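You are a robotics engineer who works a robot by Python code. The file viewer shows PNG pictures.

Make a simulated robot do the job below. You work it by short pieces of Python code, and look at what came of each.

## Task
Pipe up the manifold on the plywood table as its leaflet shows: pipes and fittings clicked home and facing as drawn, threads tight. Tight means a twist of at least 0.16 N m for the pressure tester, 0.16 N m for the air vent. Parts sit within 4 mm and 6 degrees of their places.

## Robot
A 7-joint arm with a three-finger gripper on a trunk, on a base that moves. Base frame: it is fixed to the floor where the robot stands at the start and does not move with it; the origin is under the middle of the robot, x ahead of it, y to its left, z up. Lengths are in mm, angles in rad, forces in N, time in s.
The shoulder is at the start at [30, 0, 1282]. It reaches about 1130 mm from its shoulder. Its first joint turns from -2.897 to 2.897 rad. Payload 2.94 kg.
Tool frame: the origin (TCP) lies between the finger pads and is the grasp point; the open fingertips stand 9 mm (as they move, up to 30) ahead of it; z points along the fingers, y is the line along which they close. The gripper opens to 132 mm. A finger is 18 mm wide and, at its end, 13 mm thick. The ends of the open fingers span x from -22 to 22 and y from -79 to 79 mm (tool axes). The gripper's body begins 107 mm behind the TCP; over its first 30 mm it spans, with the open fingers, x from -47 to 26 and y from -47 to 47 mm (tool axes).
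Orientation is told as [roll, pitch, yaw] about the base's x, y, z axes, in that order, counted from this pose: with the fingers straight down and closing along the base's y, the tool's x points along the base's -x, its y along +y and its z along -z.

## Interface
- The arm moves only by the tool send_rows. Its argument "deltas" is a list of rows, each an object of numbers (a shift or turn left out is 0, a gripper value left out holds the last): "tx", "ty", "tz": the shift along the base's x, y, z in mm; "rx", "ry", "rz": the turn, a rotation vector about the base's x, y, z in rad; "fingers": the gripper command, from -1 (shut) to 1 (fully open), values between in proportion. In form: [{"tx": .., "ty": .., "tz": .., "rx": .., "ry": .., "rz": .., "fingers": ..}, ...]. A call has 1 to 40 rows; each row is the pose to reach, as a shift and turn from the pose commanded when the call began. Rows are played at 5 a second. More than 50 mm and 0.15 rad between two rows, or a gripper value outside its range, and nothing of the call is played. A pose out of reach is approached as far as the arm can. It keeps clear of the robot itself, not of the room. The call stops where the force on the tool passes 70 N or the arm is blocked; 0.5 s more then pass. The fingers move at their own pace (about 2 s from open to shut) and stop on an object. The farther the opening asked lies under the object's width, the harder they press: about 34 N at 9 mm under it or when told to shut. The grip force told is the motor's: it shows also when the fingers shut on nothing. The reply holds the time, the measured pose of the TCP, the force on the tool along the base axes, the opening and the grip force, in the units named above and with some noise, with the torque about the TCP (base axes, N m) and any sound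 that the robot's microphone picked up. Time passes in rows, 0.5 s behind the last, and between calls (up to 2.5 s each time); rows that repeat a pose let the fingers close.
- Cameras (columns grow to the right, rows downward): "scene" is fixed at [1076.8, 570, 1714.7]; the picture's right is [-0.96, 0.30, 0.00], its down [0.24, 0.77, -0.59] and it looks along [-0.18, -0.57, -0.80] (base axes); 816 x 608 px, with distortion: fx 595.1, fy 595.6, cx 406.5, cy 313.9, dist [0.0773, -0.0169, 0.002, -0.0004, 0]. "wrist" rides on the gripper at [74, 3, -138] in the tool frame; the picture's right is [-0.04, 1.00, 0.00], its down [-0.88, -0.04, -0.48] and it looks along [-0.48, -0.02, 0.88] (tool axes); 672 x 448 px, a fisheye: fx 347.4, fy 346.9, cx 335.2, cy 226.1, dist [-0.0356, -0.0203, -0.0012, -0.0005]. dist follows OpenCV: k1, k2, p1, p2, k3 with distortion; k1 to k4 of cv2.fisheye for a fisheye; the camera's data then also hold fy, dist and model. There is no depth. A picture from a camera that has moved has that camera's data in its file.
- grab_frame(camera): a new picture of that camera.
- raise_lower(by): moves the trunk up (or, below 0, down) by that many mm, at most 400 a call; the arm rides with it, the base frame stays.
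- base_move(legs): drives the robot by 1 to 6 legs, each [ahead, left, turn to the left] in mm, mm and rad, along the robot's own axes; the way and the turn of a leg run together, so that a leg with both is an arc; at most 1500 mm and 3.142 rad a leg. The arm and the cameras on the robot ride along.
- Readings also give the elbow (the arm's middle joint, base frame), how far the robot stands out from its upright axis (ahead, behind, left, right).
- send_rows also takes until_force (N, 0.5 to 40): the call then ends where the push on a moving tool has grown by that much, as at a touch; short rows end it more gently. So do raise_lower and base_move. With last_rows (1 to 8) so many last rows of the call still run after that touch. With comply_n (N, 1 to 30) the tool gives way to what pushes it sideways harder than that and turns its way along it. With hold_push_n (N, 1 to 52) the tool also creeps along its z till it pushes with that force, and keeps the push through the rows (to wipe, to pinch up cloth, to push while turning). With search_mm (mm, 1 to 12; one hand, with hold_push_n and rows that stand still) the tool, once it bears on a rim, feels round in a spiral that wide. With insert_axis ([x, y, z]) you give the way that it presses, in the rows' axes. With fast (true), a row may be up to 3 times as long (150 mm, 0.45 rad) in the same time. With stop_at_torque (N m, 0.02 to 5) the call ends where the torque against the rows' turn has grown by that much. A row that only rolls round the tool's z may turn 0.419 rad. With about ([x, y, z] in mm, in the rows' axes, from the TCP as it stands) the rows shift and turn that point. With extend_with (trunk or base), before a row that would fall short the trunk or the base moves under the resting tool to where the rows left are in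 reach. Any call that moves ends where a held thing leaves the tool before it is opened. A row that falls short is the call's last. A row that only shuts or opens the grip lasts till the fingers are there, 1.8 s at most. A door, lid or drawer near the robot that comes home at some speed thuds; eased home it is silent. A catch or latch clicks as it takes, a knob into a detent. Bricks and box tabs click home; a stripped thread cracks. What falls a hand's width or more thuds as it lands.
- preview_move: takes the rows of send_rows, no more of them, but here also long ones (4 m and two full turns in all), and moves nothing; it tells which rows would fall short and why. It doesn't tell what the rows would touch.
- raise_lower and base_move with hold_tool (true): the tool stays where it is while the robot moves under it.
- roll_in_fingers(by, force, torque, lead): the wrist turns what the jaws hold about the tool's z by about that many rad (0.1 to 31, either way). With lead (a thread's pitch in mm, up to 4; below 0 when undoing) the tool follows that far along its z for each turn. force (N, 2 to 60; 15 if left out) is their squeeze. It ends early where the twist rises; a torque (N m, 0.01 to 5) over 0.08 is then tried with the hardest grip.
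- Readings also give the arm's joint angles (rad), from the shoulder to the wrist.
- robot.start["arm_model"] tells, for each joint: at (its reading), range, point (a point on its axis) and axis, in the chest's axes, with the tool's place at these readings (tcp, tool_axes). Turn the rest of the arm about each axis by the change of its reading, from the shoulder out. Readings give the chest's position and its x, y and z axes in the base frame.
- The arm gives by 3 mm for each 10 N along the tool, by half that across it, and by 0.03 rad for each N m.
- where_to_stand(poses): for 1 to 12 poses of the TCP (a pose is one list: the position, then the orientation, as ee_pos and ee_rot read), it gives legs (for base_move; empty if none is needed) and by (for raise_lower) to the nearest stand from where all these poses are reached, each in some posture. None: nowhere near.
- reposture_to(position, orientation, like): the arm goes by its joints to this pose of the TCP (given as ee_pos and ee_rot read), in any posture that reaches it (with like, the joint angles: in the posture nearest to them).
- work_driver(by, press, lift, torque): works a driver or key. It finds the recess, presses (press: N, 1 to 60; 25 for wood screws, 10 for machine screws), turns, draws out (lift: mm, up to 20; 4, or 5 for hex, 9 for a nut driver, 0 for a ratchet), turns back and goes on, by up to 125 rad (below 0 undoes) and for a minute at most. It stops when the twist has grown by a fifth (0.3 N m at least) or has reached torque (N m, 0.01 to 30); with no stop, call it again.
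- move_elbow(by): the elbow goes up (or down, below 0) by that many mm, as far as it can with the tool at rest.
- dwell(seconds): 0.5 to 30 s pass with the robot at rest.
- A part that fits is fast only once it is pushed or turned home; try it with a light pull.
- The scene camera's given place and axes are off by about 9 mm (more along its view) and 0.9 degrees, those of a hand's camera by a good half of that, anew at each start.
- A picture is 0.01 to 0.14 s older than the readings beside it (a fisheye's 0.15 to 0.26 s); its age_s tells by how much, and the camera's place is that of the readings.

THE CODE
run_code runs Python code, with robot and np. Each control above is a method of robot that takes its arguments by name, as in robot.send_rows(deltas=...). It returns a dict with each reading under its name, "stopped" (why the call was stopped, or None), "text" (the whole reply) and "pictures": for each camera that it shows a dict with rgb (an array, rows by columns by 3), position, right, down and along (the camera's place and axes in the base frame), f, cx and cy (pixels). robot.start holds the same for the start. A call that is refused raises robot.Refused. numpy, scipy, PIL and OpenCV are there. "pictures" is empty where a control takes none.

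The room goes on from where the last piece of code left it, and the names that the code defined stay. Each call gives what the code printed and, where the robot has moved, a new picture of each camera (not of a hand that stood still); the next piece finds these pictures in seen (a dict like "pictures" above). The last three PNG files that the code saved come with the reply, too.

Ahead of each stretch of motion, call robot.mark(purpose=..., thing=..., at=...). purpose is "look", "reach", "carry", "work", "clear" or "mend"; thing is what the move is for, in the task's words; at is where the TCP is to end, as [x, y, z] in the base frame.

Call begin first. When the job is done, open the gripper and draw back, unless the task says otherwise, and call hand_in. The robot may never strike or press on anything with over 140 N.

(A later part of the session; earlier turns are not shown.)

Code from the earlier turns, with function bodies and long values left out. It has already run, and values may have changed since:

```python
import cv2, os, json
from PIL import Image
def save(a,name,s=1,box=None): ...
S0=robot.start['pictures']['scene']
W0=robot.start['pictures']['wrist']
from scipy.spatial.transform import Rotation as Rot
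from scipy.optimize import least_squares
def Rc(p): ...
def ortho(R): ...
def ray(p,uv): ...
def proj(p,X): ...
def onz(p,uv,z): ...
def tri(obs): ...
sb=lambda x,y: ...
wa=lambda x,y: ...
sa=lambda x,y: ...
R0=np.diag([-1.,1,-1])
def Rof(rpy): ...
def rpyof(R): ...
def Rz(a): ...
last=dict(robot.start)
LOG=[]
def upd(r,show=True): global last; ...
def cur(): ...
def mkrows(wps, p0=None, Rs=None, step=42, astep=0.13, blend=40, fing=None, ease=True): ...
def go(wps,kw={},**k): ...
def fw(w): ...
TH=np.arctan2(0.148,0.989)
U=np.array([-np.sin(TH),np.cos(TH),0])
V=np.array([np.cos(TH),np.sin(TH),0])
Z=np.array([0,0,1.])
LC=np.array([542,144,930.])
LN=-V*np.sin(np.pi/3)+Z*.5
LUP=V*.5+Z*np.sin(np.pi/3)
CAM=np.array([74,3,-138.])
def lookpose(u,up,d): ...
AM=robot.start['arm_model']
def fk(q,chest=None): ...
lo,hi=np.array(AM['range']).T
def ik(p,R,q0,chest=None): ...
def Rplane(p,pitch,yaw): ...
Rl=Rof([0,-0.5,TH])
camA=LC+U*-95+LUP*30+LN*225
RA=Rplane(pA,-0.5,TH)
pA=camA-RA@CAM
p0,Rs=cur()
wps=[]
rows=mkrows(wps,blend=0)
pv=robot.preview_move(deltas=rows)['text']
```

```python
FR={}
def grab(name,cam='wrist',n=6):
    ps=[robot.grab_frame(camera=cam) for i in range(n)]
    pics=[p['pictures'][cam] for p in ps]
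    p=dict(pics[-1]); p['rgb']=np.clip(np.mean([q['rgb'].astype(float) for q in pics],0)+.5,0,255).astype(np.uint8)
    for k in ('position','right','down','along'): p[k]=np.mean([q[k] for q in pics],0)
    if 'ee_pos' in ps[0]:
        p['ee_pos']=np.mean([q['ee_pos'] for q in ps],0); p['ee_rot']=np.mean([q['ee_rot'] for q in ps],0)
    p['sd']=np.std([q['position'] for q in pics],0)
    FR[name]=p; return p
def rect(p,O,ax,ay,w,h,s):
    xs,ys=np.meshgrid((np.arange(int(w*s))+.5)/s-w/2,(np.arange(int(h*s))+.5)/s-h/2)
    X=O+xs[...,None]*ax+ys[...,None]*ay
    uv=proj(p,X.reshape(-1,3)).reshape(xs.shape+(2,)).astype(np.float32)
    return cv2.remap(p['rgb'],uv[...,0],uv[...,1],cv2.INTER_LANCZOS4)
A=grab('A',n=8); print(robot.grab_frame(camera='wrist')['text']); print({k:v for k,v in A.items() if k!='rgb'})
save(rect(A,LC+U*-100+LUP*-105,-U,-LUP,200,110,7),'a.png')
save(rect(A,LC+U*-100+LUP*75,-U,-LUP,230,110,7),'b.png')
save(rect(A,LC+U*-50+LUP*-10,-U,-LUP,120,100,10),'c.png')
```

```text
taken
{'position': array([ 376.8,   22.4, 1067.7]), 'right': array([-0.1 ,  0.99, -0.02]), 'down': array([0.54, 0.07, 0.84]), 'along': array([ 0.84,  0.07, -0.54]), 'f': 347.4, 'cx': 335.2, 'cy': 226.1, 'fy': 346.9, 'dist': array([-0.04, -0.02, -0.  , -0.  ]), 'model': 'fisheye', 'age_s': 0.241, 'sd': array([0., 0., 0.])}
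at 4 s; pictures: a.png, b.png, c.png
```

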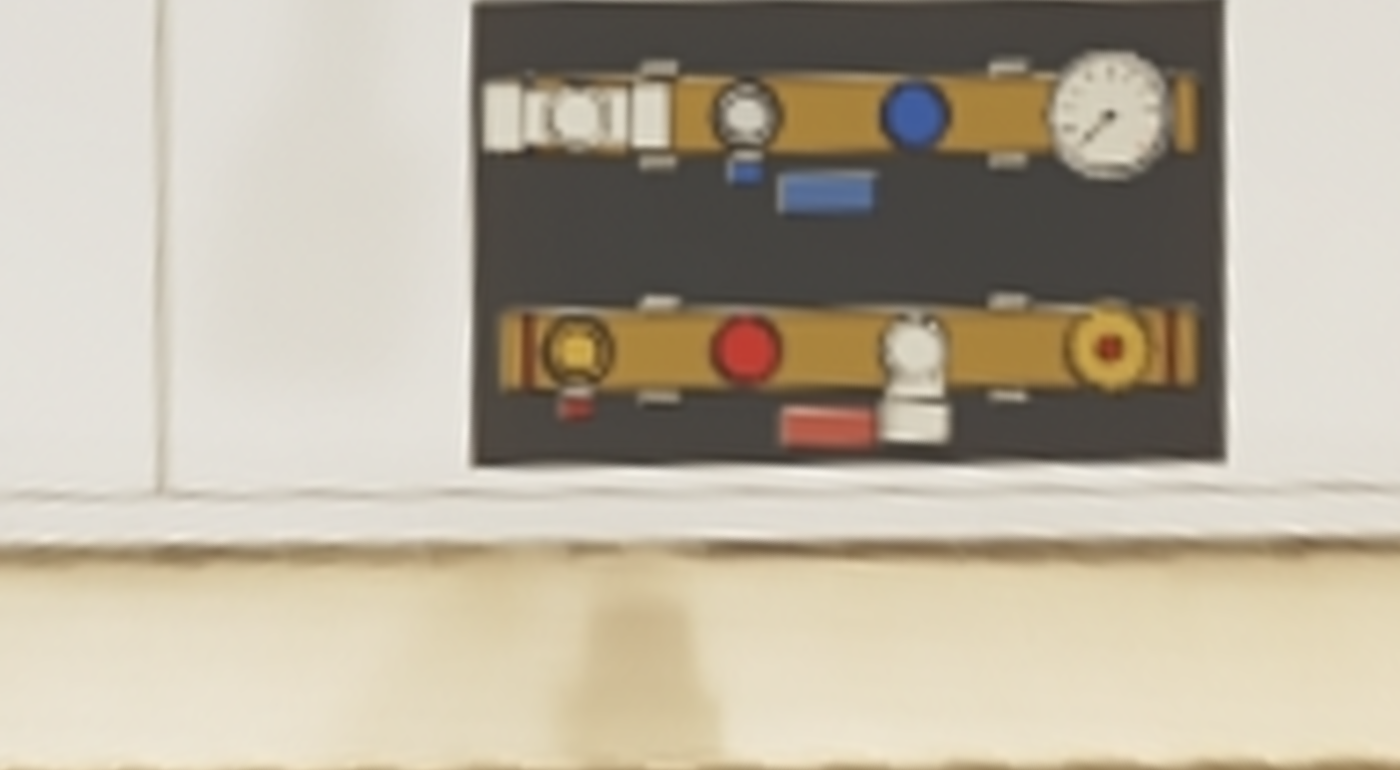

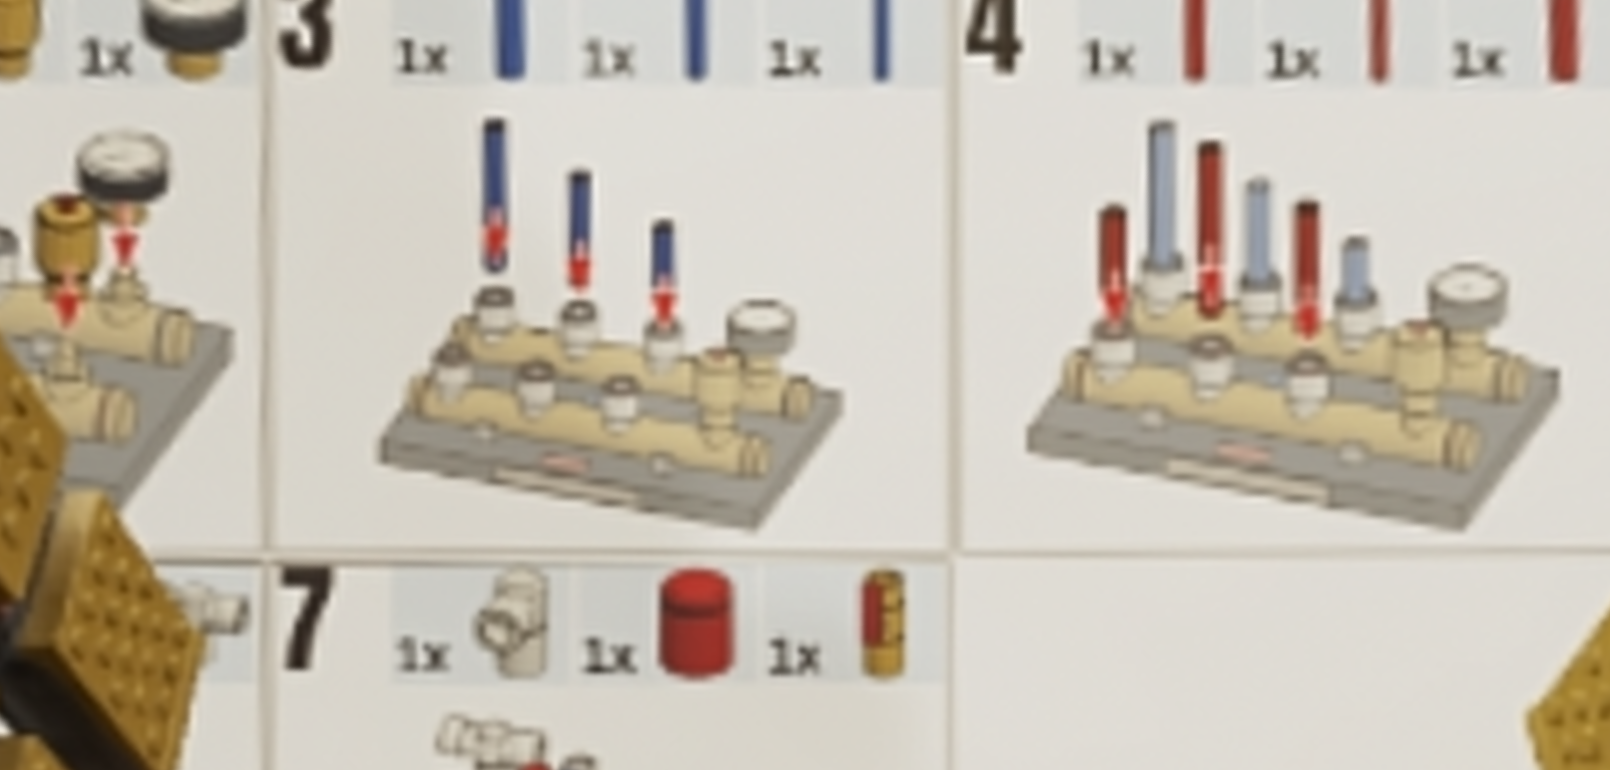

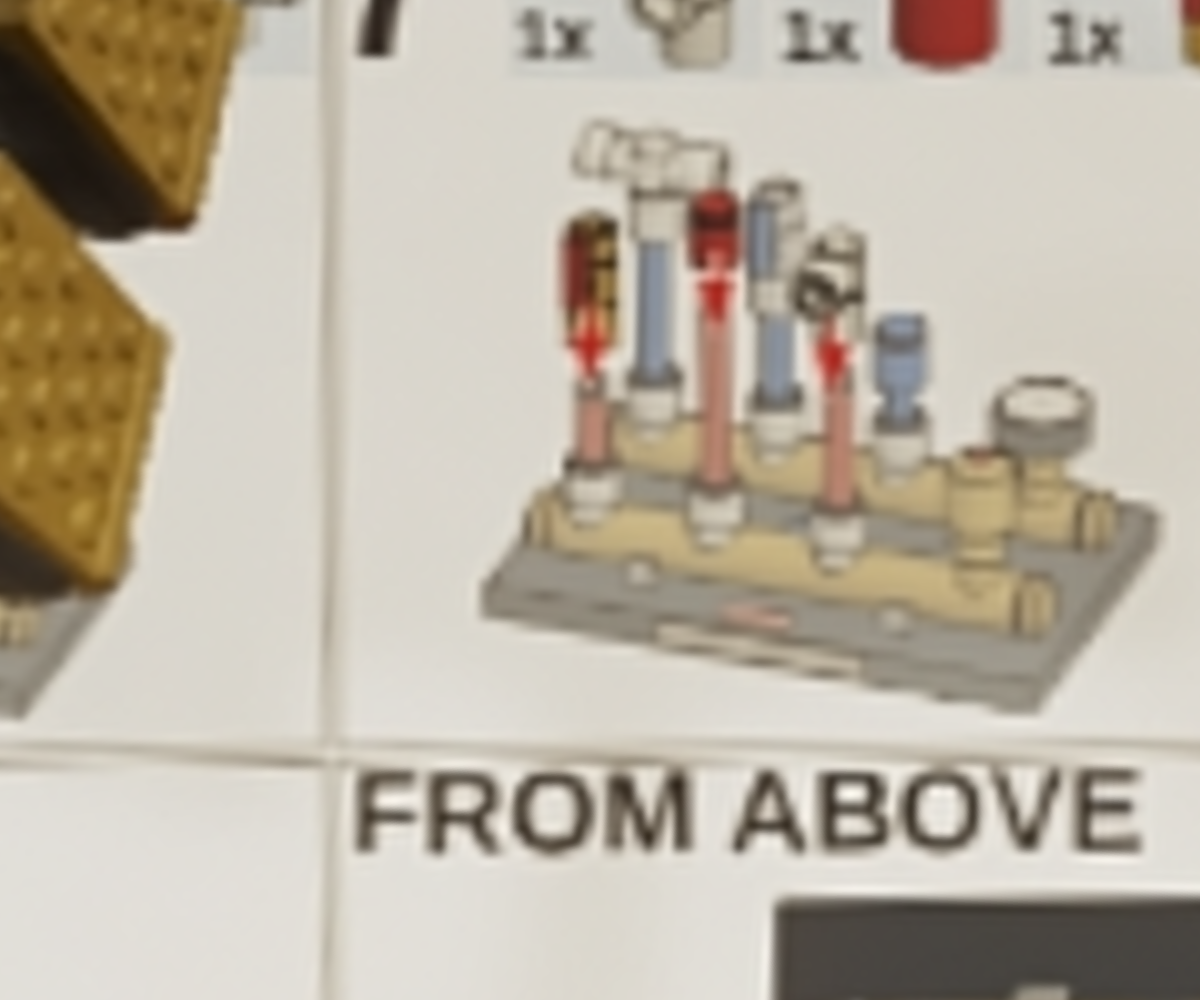

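```python
camB=LC+U*100+LUP*55+LN*215
Rl=Rof([0,-0.5,TH]); pB=camB-Rl@CAM
Rm=Rplane(pB,-0.5,TH); RB=Rot.from_rotvec(Rot.from_matrix(Rm@Rl.T).as_rotvec()*0.6).as_matrix()@Rl
pB=camB-RB@CAM
rows=mkrows([(pB,RB)])
pv=robot.preview_move(deltas=rows)['text']; print(pB,pv,len(rows),[(pB+RB@[x,y,9]-LC)@LN for x in(-22,22) for y in (-79,79)])
if pv.startswith('every'):
    robot.mark(purpose='look',thing='leaflet',at=pB.tolist())
    r=upd(robot.send_rows(deltas=rows)); print(r['joint angles'])
    B=grab('B',n=8)
    save(rect(B,LC+U*105+LUP*85,-U,-LUP,230,130,7),'a.png')
    save(rect(B,LC+U*105+LUP*0,-U,-LUP,230,110,7),'b.png')
    save(rect(B,LC+U*105+LUP*-85,-U,-LUP,130,100,9),'c.png')
```

```text
[497.58 246.06 997.91] every row is in reach 7 [np.float64(34.65134419954783), np.float64(44.56560332163796), np.float64(58.08736069520497), np.float64(68.00161981729511)]
t 5.7 pos [497.6, 247.8, 999.2] rot [0.095, -0.485, 0.132] F [0.5, 0.3, -0.3] T [-0.01, 0.03, 0.01] w 131.8 ff 0.1 stopped: None
   extra {"joints allow a turn about the tool's z of": [5.411, -2.967]}
[-0.536, 0.145, 0.721, 1.957, 0.51, -0.194, -0.143]
at 6 s; pictures: scene, wrist, a.png, b.png, c.png
```

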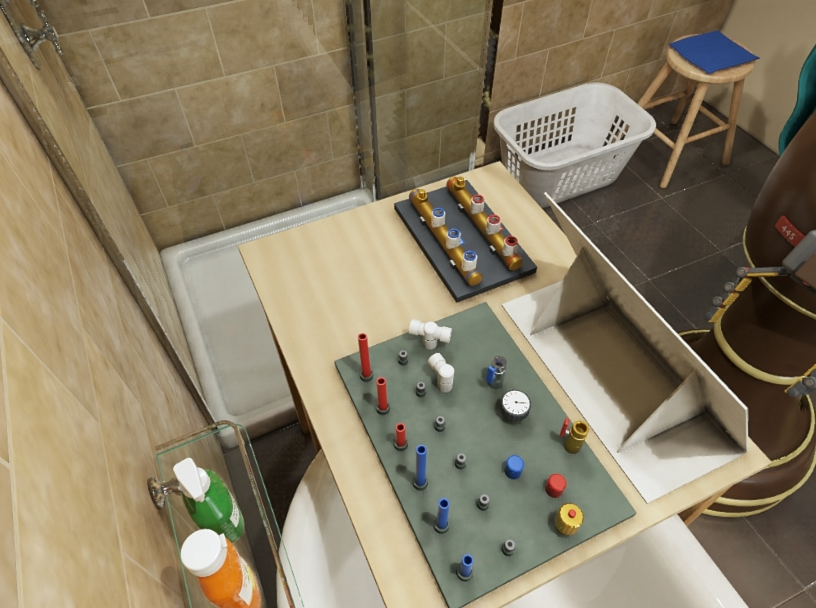

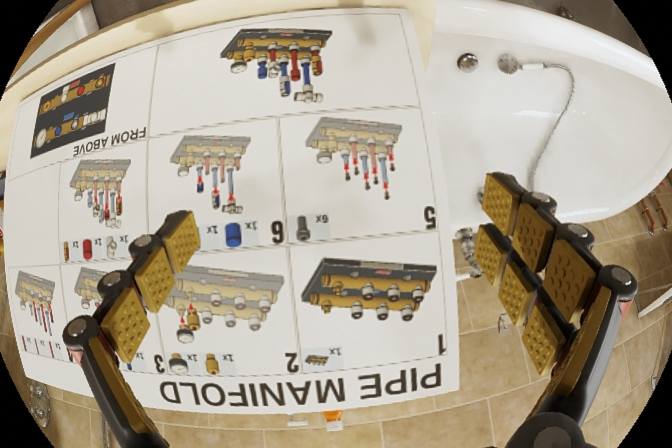

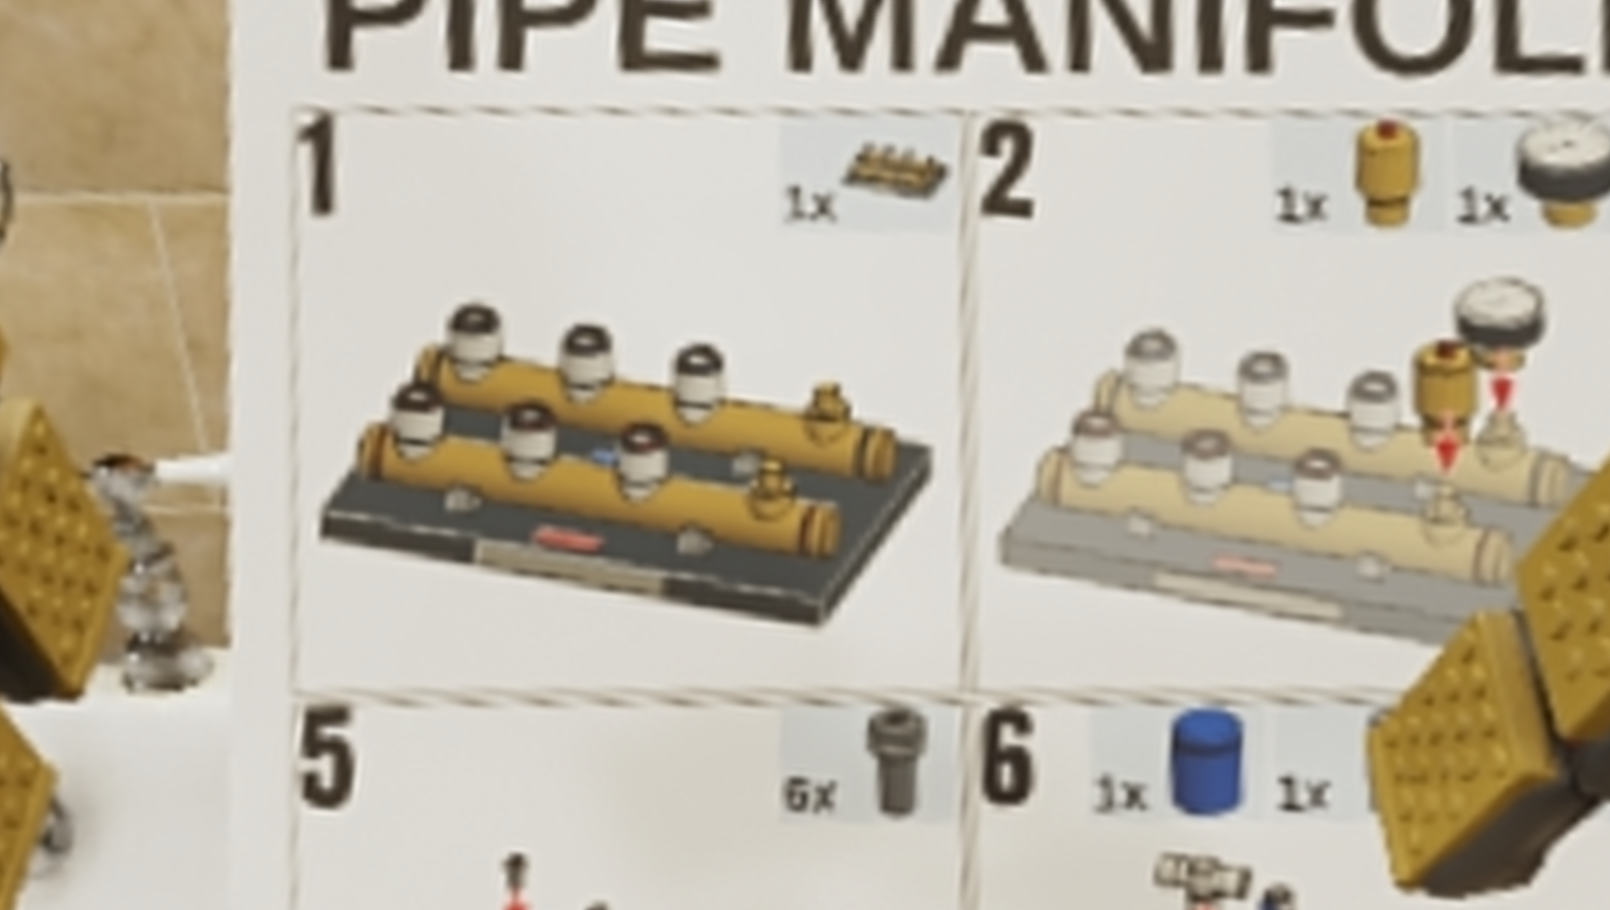

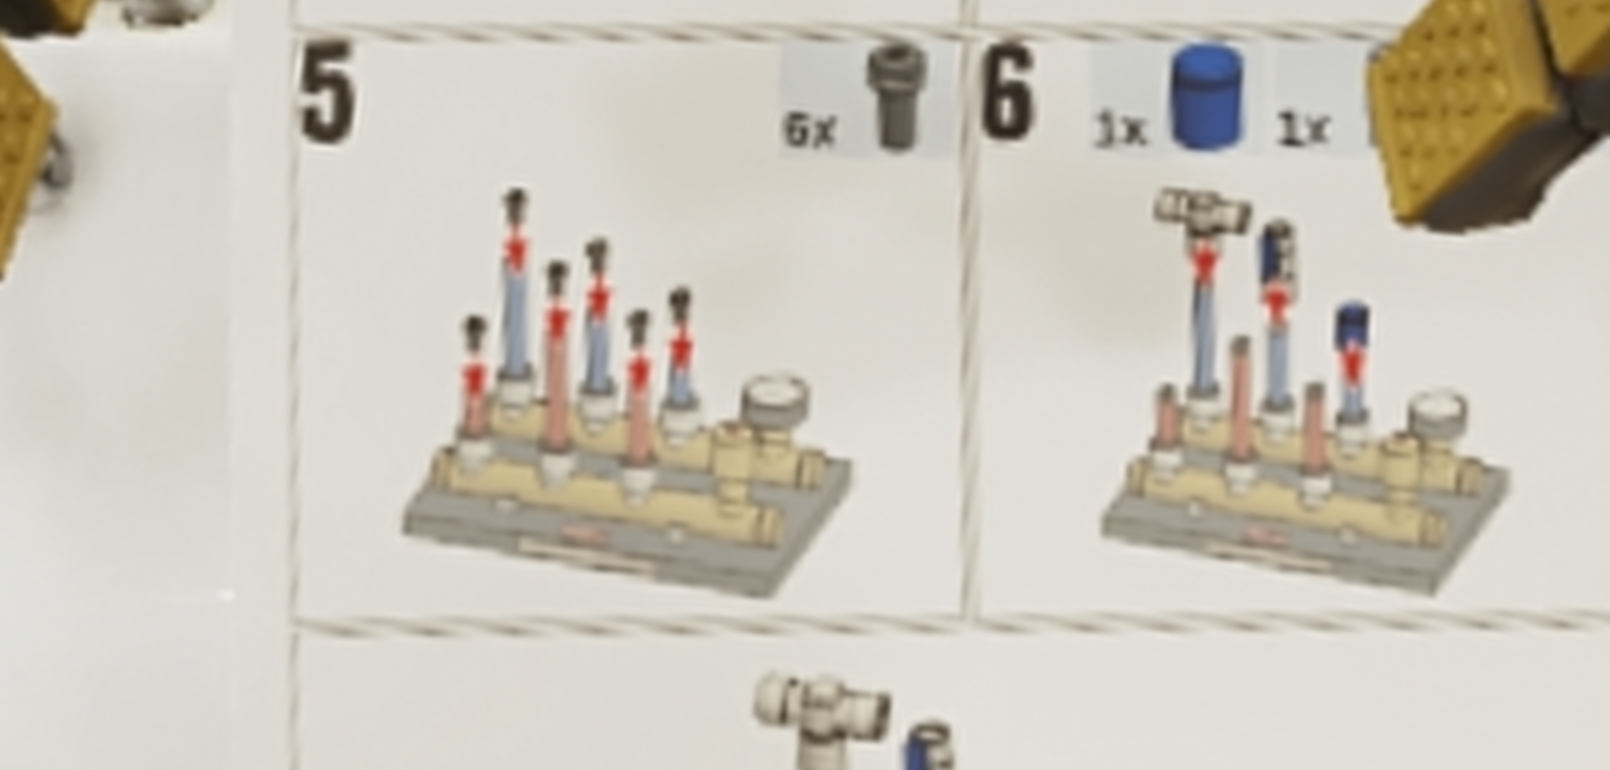

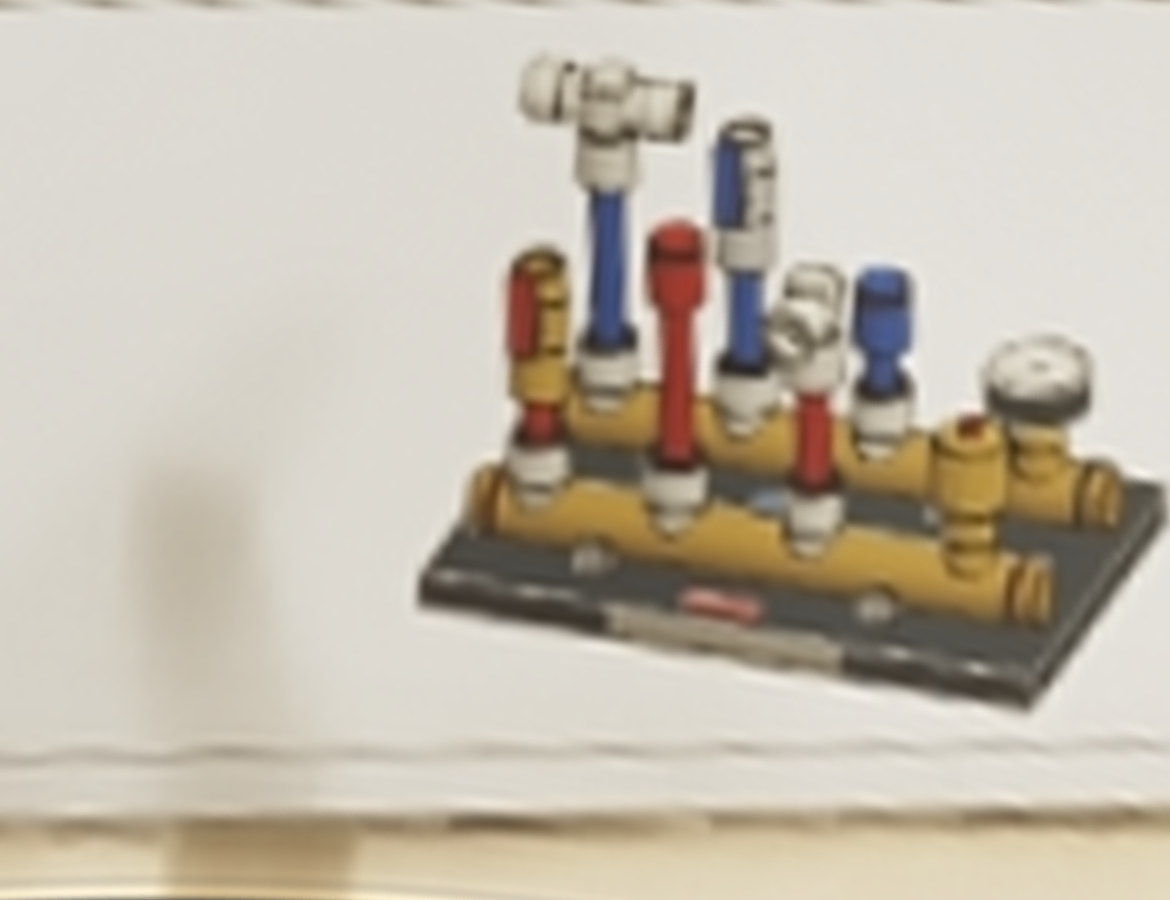

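```python
for n,uv in {'legR':(308,118),'legL':(507,93),'tubfoot':(500,142),'base edge':(435,31),'base edge2':(385,20),'base e3':(490,22),'tray':(290,128)}.items(): print(n,onz(W0,uv,0))
print('legL scene',onz(S0,(685,525),0))
fa=lambda x,y:(671-(x/2.5-.5),447-(y/2.5-.5))
print('top R',tri([(A,fa(1208,85)),(S0,(545.5,193.5))]))
print('top L',tri([(A,fa(101,187)),(B,(459,389))]),tri([(B,(459,389)),(S0,(746.5,409))]))
print('bot L',tri([(A,fa(101,922)),(S0,(746,452))]))
print('tbl NL',tri([(A,fa(88,953)),(S0,(771,462))]))
save(W0['rgb'],'a.png',4,(330,0,672,200))
print(robot.start['text'])
```

```text
legR [ 565.42 -426.71    0.  ]
legL [459.78 316.74   0.  ]
tubfoot [656.94 300.7    0.  ]
base edge [250.47  25.7    0.  ]
base edge2 [ 218.87 -149.14    0.  ]
base e3 [188.01 242.24   0.  ]
tray [ 597.69 -492.84    0.  ]
legL scene [176.98 287.56   0.  ]
top R (array([ 649.42,  -59.19, 1066.36]), [array([ 7.7, -6.2]), array([ 0.4, -5.6])])
top L (array([ 602.24,  344.97, 1072.57]), [array([ 0., -1.]), array([0.1, 1.4])]) (array([ 601.53,  357.74, 1072.05]), [array([15., -3.]), array([-9.9, -5.9])])
bot L (array([445.73, 347.9 , 806.77]), [array([ 0.6, -0.1]), array([-0.6, -0. ])])
tbl NL (array([422.32, 367.08, 797.21]), [array([ 5.8, -0.6]), array([-7.4, -0.4])])
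time: 0.0
ee_pos: [423.9, -324.4, 1069.0]
ee_rot: [0.001, 0.001, 0.0]
force: [-0.4, 0.1, 0.3]
torque: [0.0, 0.0, 0.03]
width: 131.8
finger_force: 0.0
joint angles: [0.693, 0.23, 0.459, 1.812, 0.002, 0.637, -0.693]
elbow: [205.4, -144.9, 1646.8]
trunk travel left (down, up): [-346.0, 194.0]
robot x, y, heading: [3.2, 4.0, -0.001]
stands out: [491.0, 270.0, 270.0, 413.0]
chest position: [3.5, -1.4, 1281.6]
chest axes: [[1.0, 0.0, -0.0035], [0.0, 1.0, 0.0015], [0.0035, -0.0015, 1.0]]
at 6 s; pictures: a.png
```

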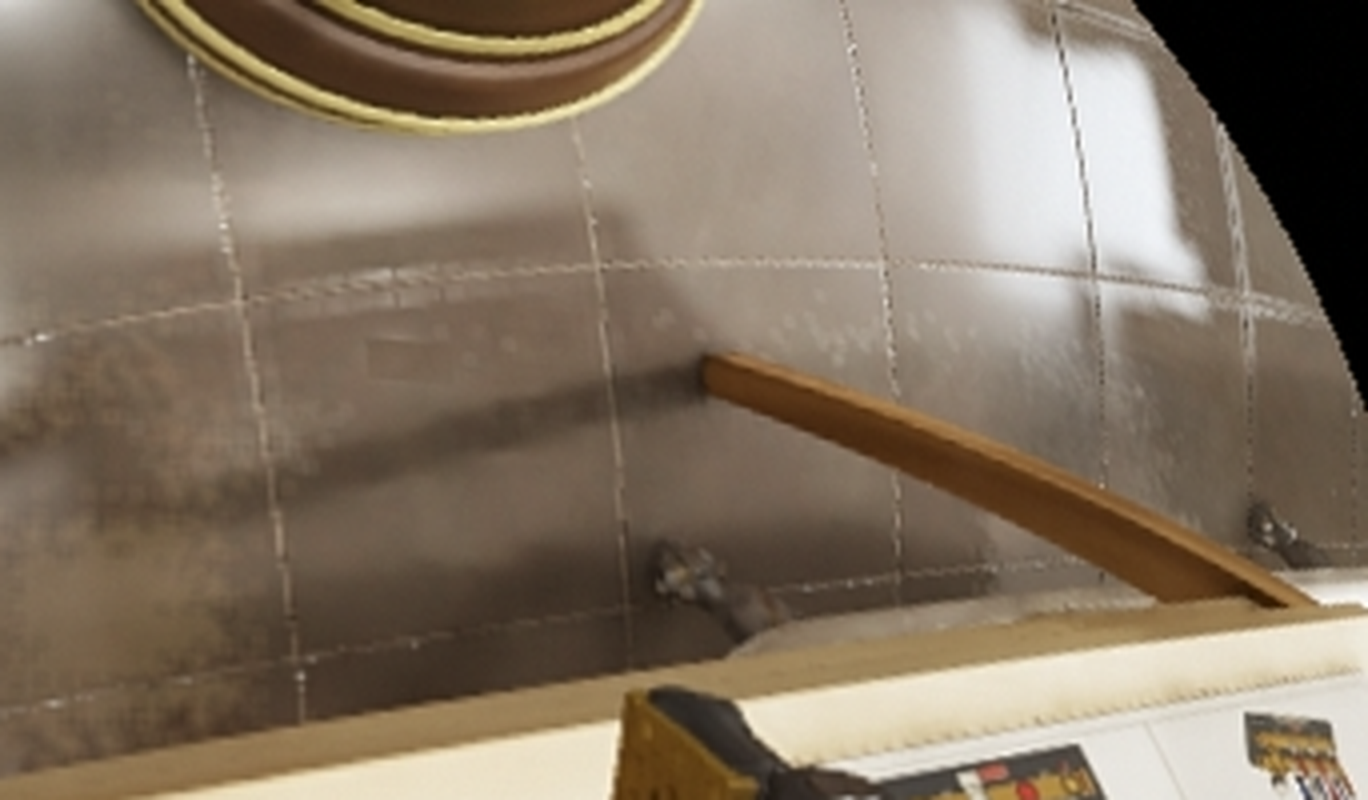

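```python
p0,Rs=cur()
p1=np.array([500,262,1040.]); p2=np.array([520,290,1100.]); p3=np.array([545,320,1135.])
rows=mkrows([(p1,Rplane(p1,-0.42,TH)),(p2,Rplane(p2,-0.2,TH)),(p3,Rof([0,0,TH]))])
pv=robot.preview_move(deltas=rows)['text']; print(pv,len(rows))
if pv.startswith('every'):
    robot.mark(purpose='reach',thing='air vent',at=[755,320,1135])
    r=upd(robot.send_rows(deltas=rows)); print(r['joint angles'])
    if r['stopped'] is None:
        r=upd(robot.base_move(legs=[[210,0,0]])); print(r['text'])
        C=grab('C'); SC=grab('SC','scene',8)
        save(C['rgb'],'a.png',2.5)
```

```text
would fall short: row 2, 3, 4, 5, 6 (row 2: the arm can't take that pose from this posture; short by 10.0 mm and 0.017 rad; another posture of the arm reaches the last pose; with extend_with the robot looks for a place from which the rows are in reach) 6
at 6 s; pictures: scene, wrist
```

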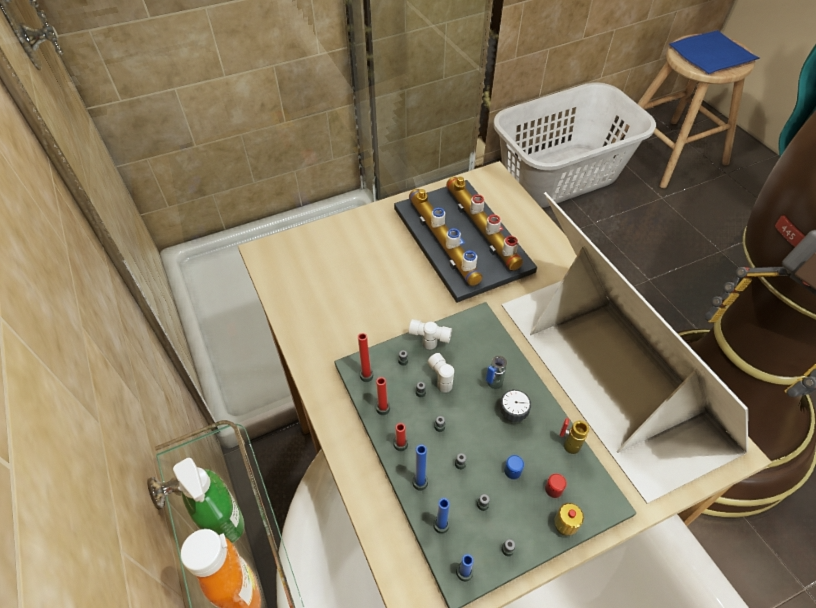

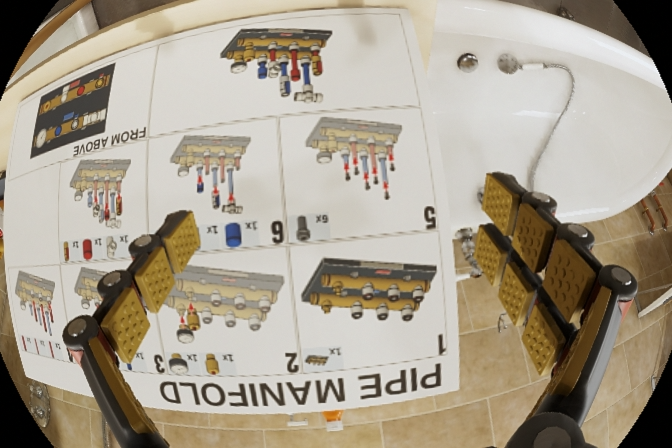

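```python
q0=np.array(last['joint angles']); p0,Rs=cur()
a0,b0,_=fk(q0); print(a0-p0,Rot.from_matrix(b0@Rs.T).as_rotvec())
qg,e=ik(p3-(p0-a0),Rof([0,0,TH]),[q0[0],q0[1],q0[2],1.6,0,.6,-.4]); print(qg,e)
cands={}
for name,n,pw in (('lin',8,1),('j5first',9,2),('j5first3',10,3)):
    wps=[]
    for t in np.linspace(0,1,n+1)[1:]:
        q=q0+(qg-q0)*t
        s=min(1,t*pw); q[4]=q0[4]+(qg[4]-q0[4])*s; q[6]+= (q0[4]+(qg[4]-q0[4])*t)-q[4]
        q[5]=q0[5]+(qg[5]-q0[5])*t**(1+.2*(pw-1))
        a,b,_=fk(q); wps.append((a+(p0-a0),b@b0.T@Rs))
    rows=mkrows(wps,blend=0,astep=.11); cands[name]=rows
    print(name,len(rows),robot.preview_move(deltas=rows)['text'][:120]); print(np.array([w[0] for w in wps]).round())
```

```text
[-4.72  1.29  2.04] [-0. -0. -0.]
[-0.55  0.25  0.57  1.4   0.    0.92  0.4 ] 0.001299078201325657
lin 8 every row is in reach
[[ 505.  275. 1007.]
 [ 510.  298. 1018.]
 [ 515.  314. 1032.]
 [ 520.  325. 1048.]
 [ 525.  331. 1066.]
 [ 531.  332. 1086.]
 [ 538.  328. 1109.]
 [ 545.  320. 1135.]]
j5first 8 every row is in reach
[[ 514.  275. 1012.]
 [ 525.  295. 1022.]
 [ 533.  308. 1033.]
 [ 542.  313. 1045.]
 [ 549.  315. 1058.]
 [ 551.  319. 1074.]
 [ 551.  321. 1092.]
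 [ 549.  321. 1112.]
 [ 545.  320. 1135.]]
j5first3 9 every row is in reach
[[ 519.  275. 1014.]
 [ 533.  296. 1026.]
 [ 544.  309. 1036.]
 [ 554.  316. 1047.]
 [ 560.  321. 1057.]
 [ 563.  325. 1069.]
 [ 563.  326. 1082.]
 [ 560.  326. 1097.]
 [ 554.  324. 1115.]
 [ 545.  320. 1135.]]
at 6 s; pictures: scene, wrist
```

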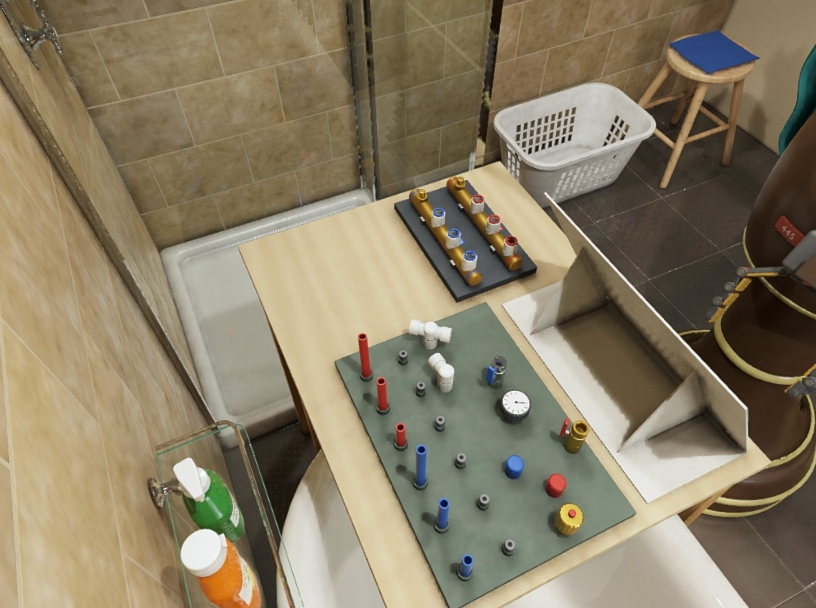

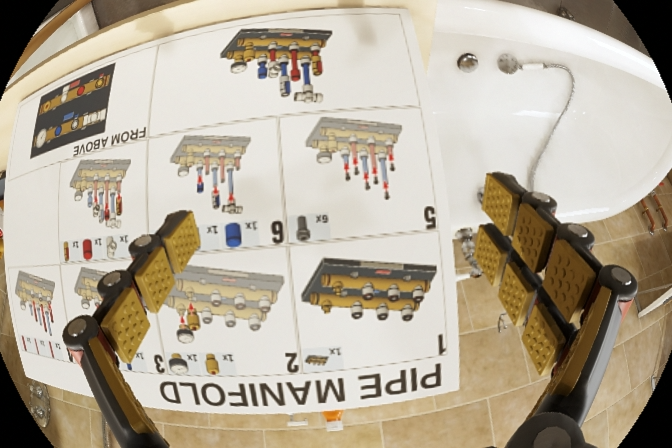

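```python
robot.mark(purpose='reach',thing='air vent',at=[755,320,1135])
r=upd(robot.send_rows(deltas=cands['lin'])); print(r['joint angles'])
if r['stopped'] is None and r['ee_pos'][2]>1120:
    r=upd(robot.base_move(legs=[[210,0,0]])); print(r['text'])
    C=grab('C'); SC=grab('SC','scene',8)
    save(C['rgb'],'a.png',2.5)
```

```text
t 7.8 pos [546.2, 322.4, 1134.0] rot [0.008, 0.005, 0.141] F [0.6, -0.3, 1.0] T [-0.02, 0.01, 0.0] w 131.8 ff 0.0 stopped: None
   extra {"joints allow a turn about the tool's z of": [2.618, -3.316]}
[-0.553, 0.417, 0.234, 1.623, 0.01, 0.864, 0.405]
t 10.3 pos [755.6, 320.6, 1136.3] rot [0.008, 0.003, 0.14] F [-0.4, 0.4, 0.3] T [0.03, -0.02, 0.01] w 131.8 ff 0.0 stopped: None
time: 10.3
ee_pos: [755.6, 320.6, 1136.3]
ee_rot: [0.008, 0.003, 0.14]
force: [-0.4, 0.4, 0.3]
torque: [0.03, -0.02, 0.01]
width: 131.8
finger_force: 0.0
joint angles: [-0.555, 0.414, 0.234, 1.625, 0.009, 0.864, 0.407]
elbow: [459.8, 134.6, 1643.8]
trunk travel left (down, up): [-348.0, 192.0]
robot x, y, heading: [208.8, -2.3, -0.003]
stands out: [610.0, 284.0, 412.0, 270.0]
chest position: [214.5, 4.4, 1283.4]
chest axes: [[1.0, -0.0023, -0.0036], [0.0023, 1.0, -0.0033], [0.0036, 0.0033, 1.0]]
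at 10 s; pictures: scene, wrist, a.png
```

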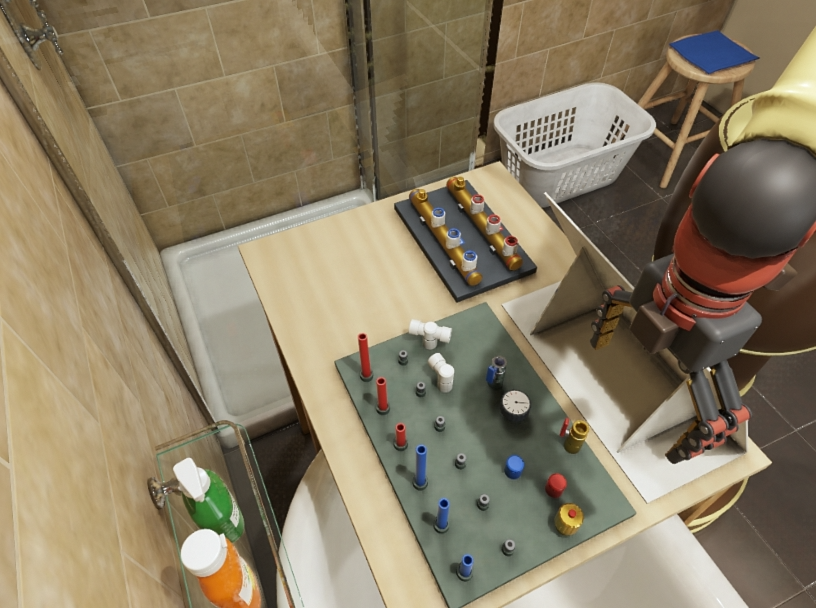

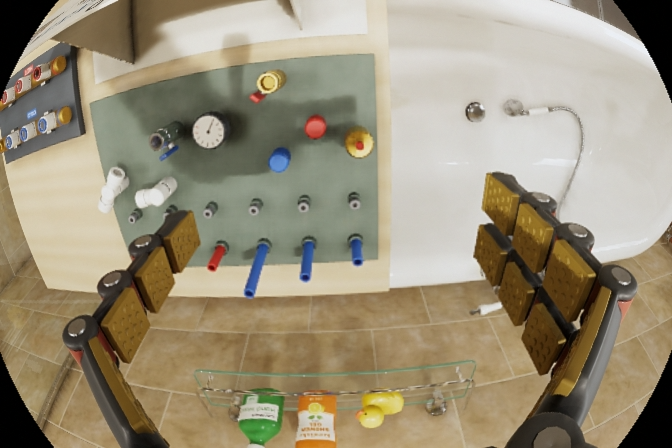

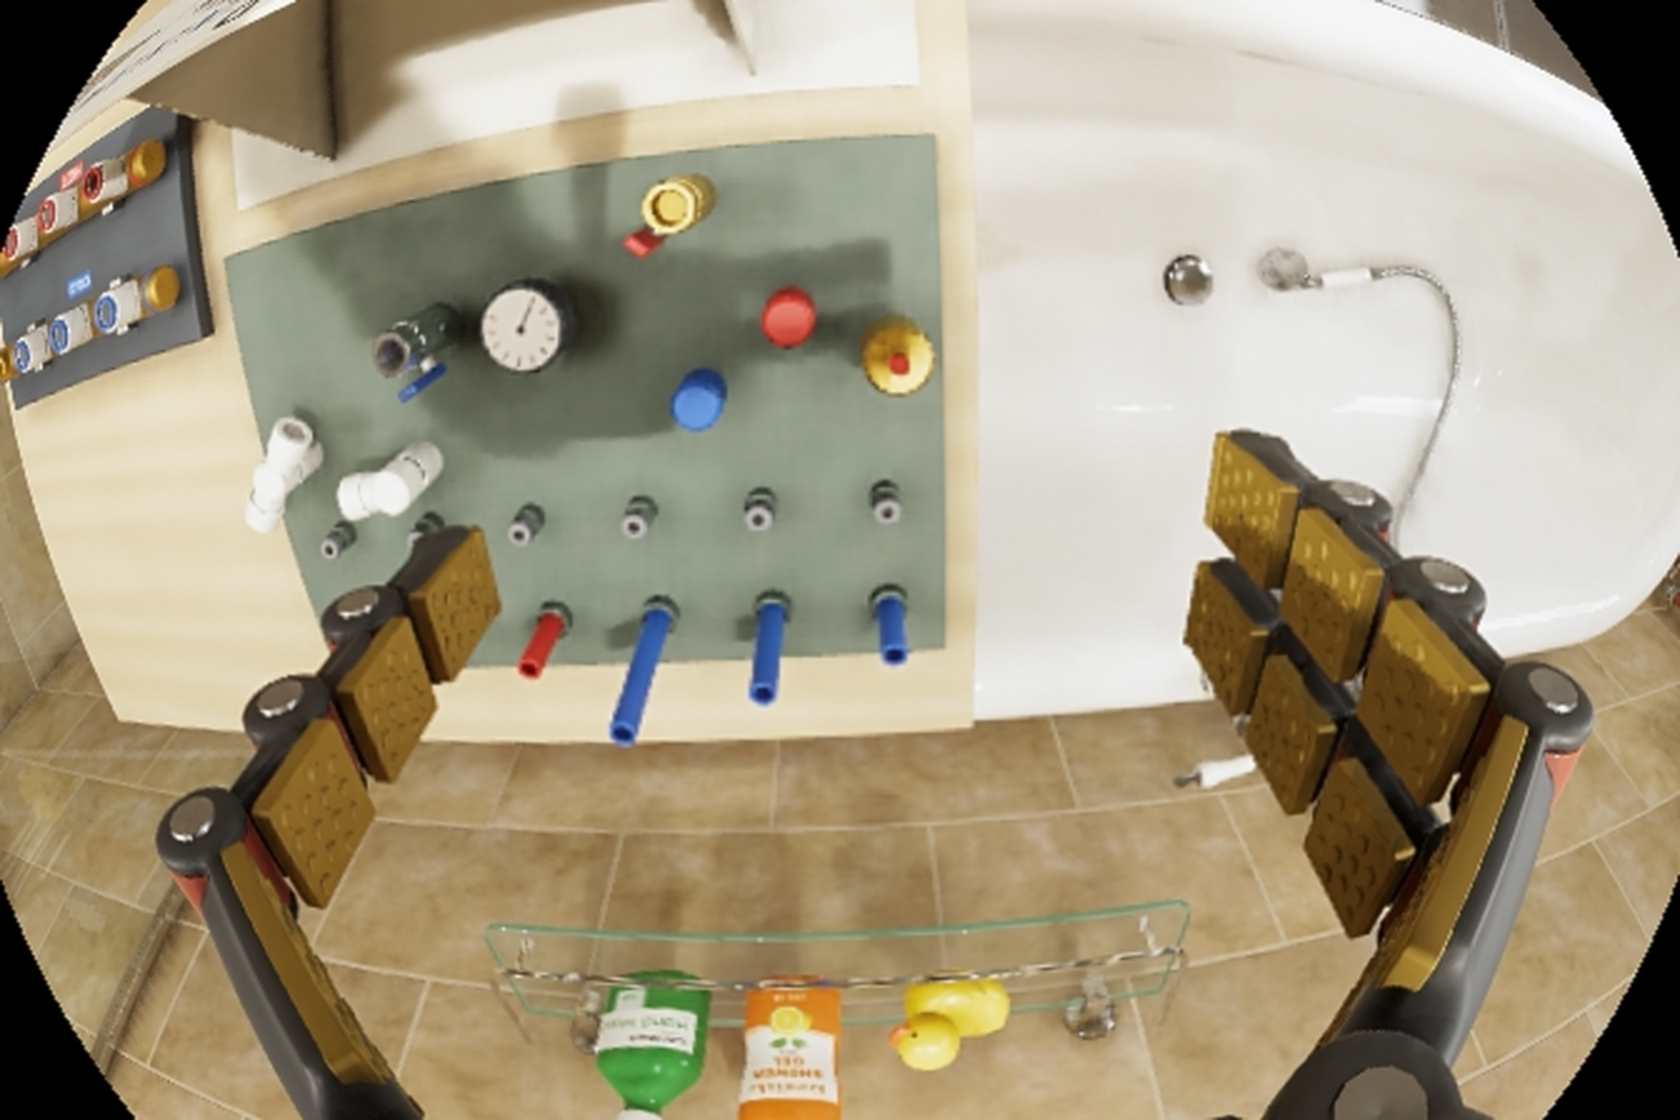

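```python
from PIL import ImageDraw
def zoom(p,box,s,name=None,marks=None,gamma=1,lines=None):
    a=p['rgb'] if isinstance(p,dict) else p
    if gamma!=1: a=(255*(a/255.)**gamma).astype(np.uint8)
    im=Image.fromarray(a).crop(box).resize((int((box[2]-box[0])*s),int((box[3]-box[1])*s)),Image.BICUBIC)
    d=ImageDraw.Draw(im)
    T=lambda u,v:((u-box[0]+.5)*s,(v-box[1]+.5)*s)
    for L in (lines or []):
        col=(0,255,0)
        if isinstance(L,tuple): L,col=L
        d.line([T(*x) for x in L],fill=col,width=1)
    for m in (marks if marks is not None else []):
        x,y=T(m[0],m[1]); d.line([x-6,y,x+6,y],fill=(0,255,0)); d.line([x,y-6,x,y+6],fill=(0,255,0))
    if name: im.save(name)
    return im
def mosaic(ims,name,cols=3):
    w=max(i.width for i in ims); h=max(i.height for i in ims); rows=(len(ims)+cols-1)//cols
    M=Image.new('RGB',(w*cols,h*rows))
    for k,i in enumerate(ims): M.paste(i,(w*(k%cols),h*(k//cols)))
    M.save(name)
zoom(C,(80,40,400,310),5,'a.png'); zoom(SC,(320,295,660,608),4.5,'b.png'); zoom(C,(0,20,130,180),8,'c.png')
for n in 'ABC':
    print(FR[n]['position'],FR[n]['sd'])
for p,r in ((A,LOG[0]),(B,LOG[1]),(C,LOG[3]),(W0,robot.start)):
    R=Rof(r['ee_rot']); print(R.T@(p['position']-r['ee_pos']),np.round((R.T@Rc(p)).T.ravel(),4).tolist())
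```

```text
[ 376.8   22.4 1067.7] [0. 0. 0.]
[ 371.7  221.5 1084.9] [0. 0. 0.]
[ 682.2  313.2 1273. ] [0. 0. 0.]
[  73.37    2.64 -137.44] [-0.0432, 0.999, -0.0011, -0.8799, -0.0385, -0.4738, -0.4734, -0.0196, 0.8806]
[  73.52    3.41 -135.91] [-0.0453, 0.9989, -0.0003, -0.8782, -0.0399, -0.4765, -0.4759, -0.0213, 0.8792]
[  74.12    4.01 -136.45] [-0.0417, 0.9991, 0.0019, -0.8792, -0.0359, -0.4752, -0.4747, -0.0215, 0.8798]
[  73.04    2.94 -136.12] [-0.0436, 0.9991, 0.0016, -0.8796, -0.0376, -0.4742, -0.4738, -0.0221, 0.8804]
at 10 s; pictures: a.png, b.png, c.png
```

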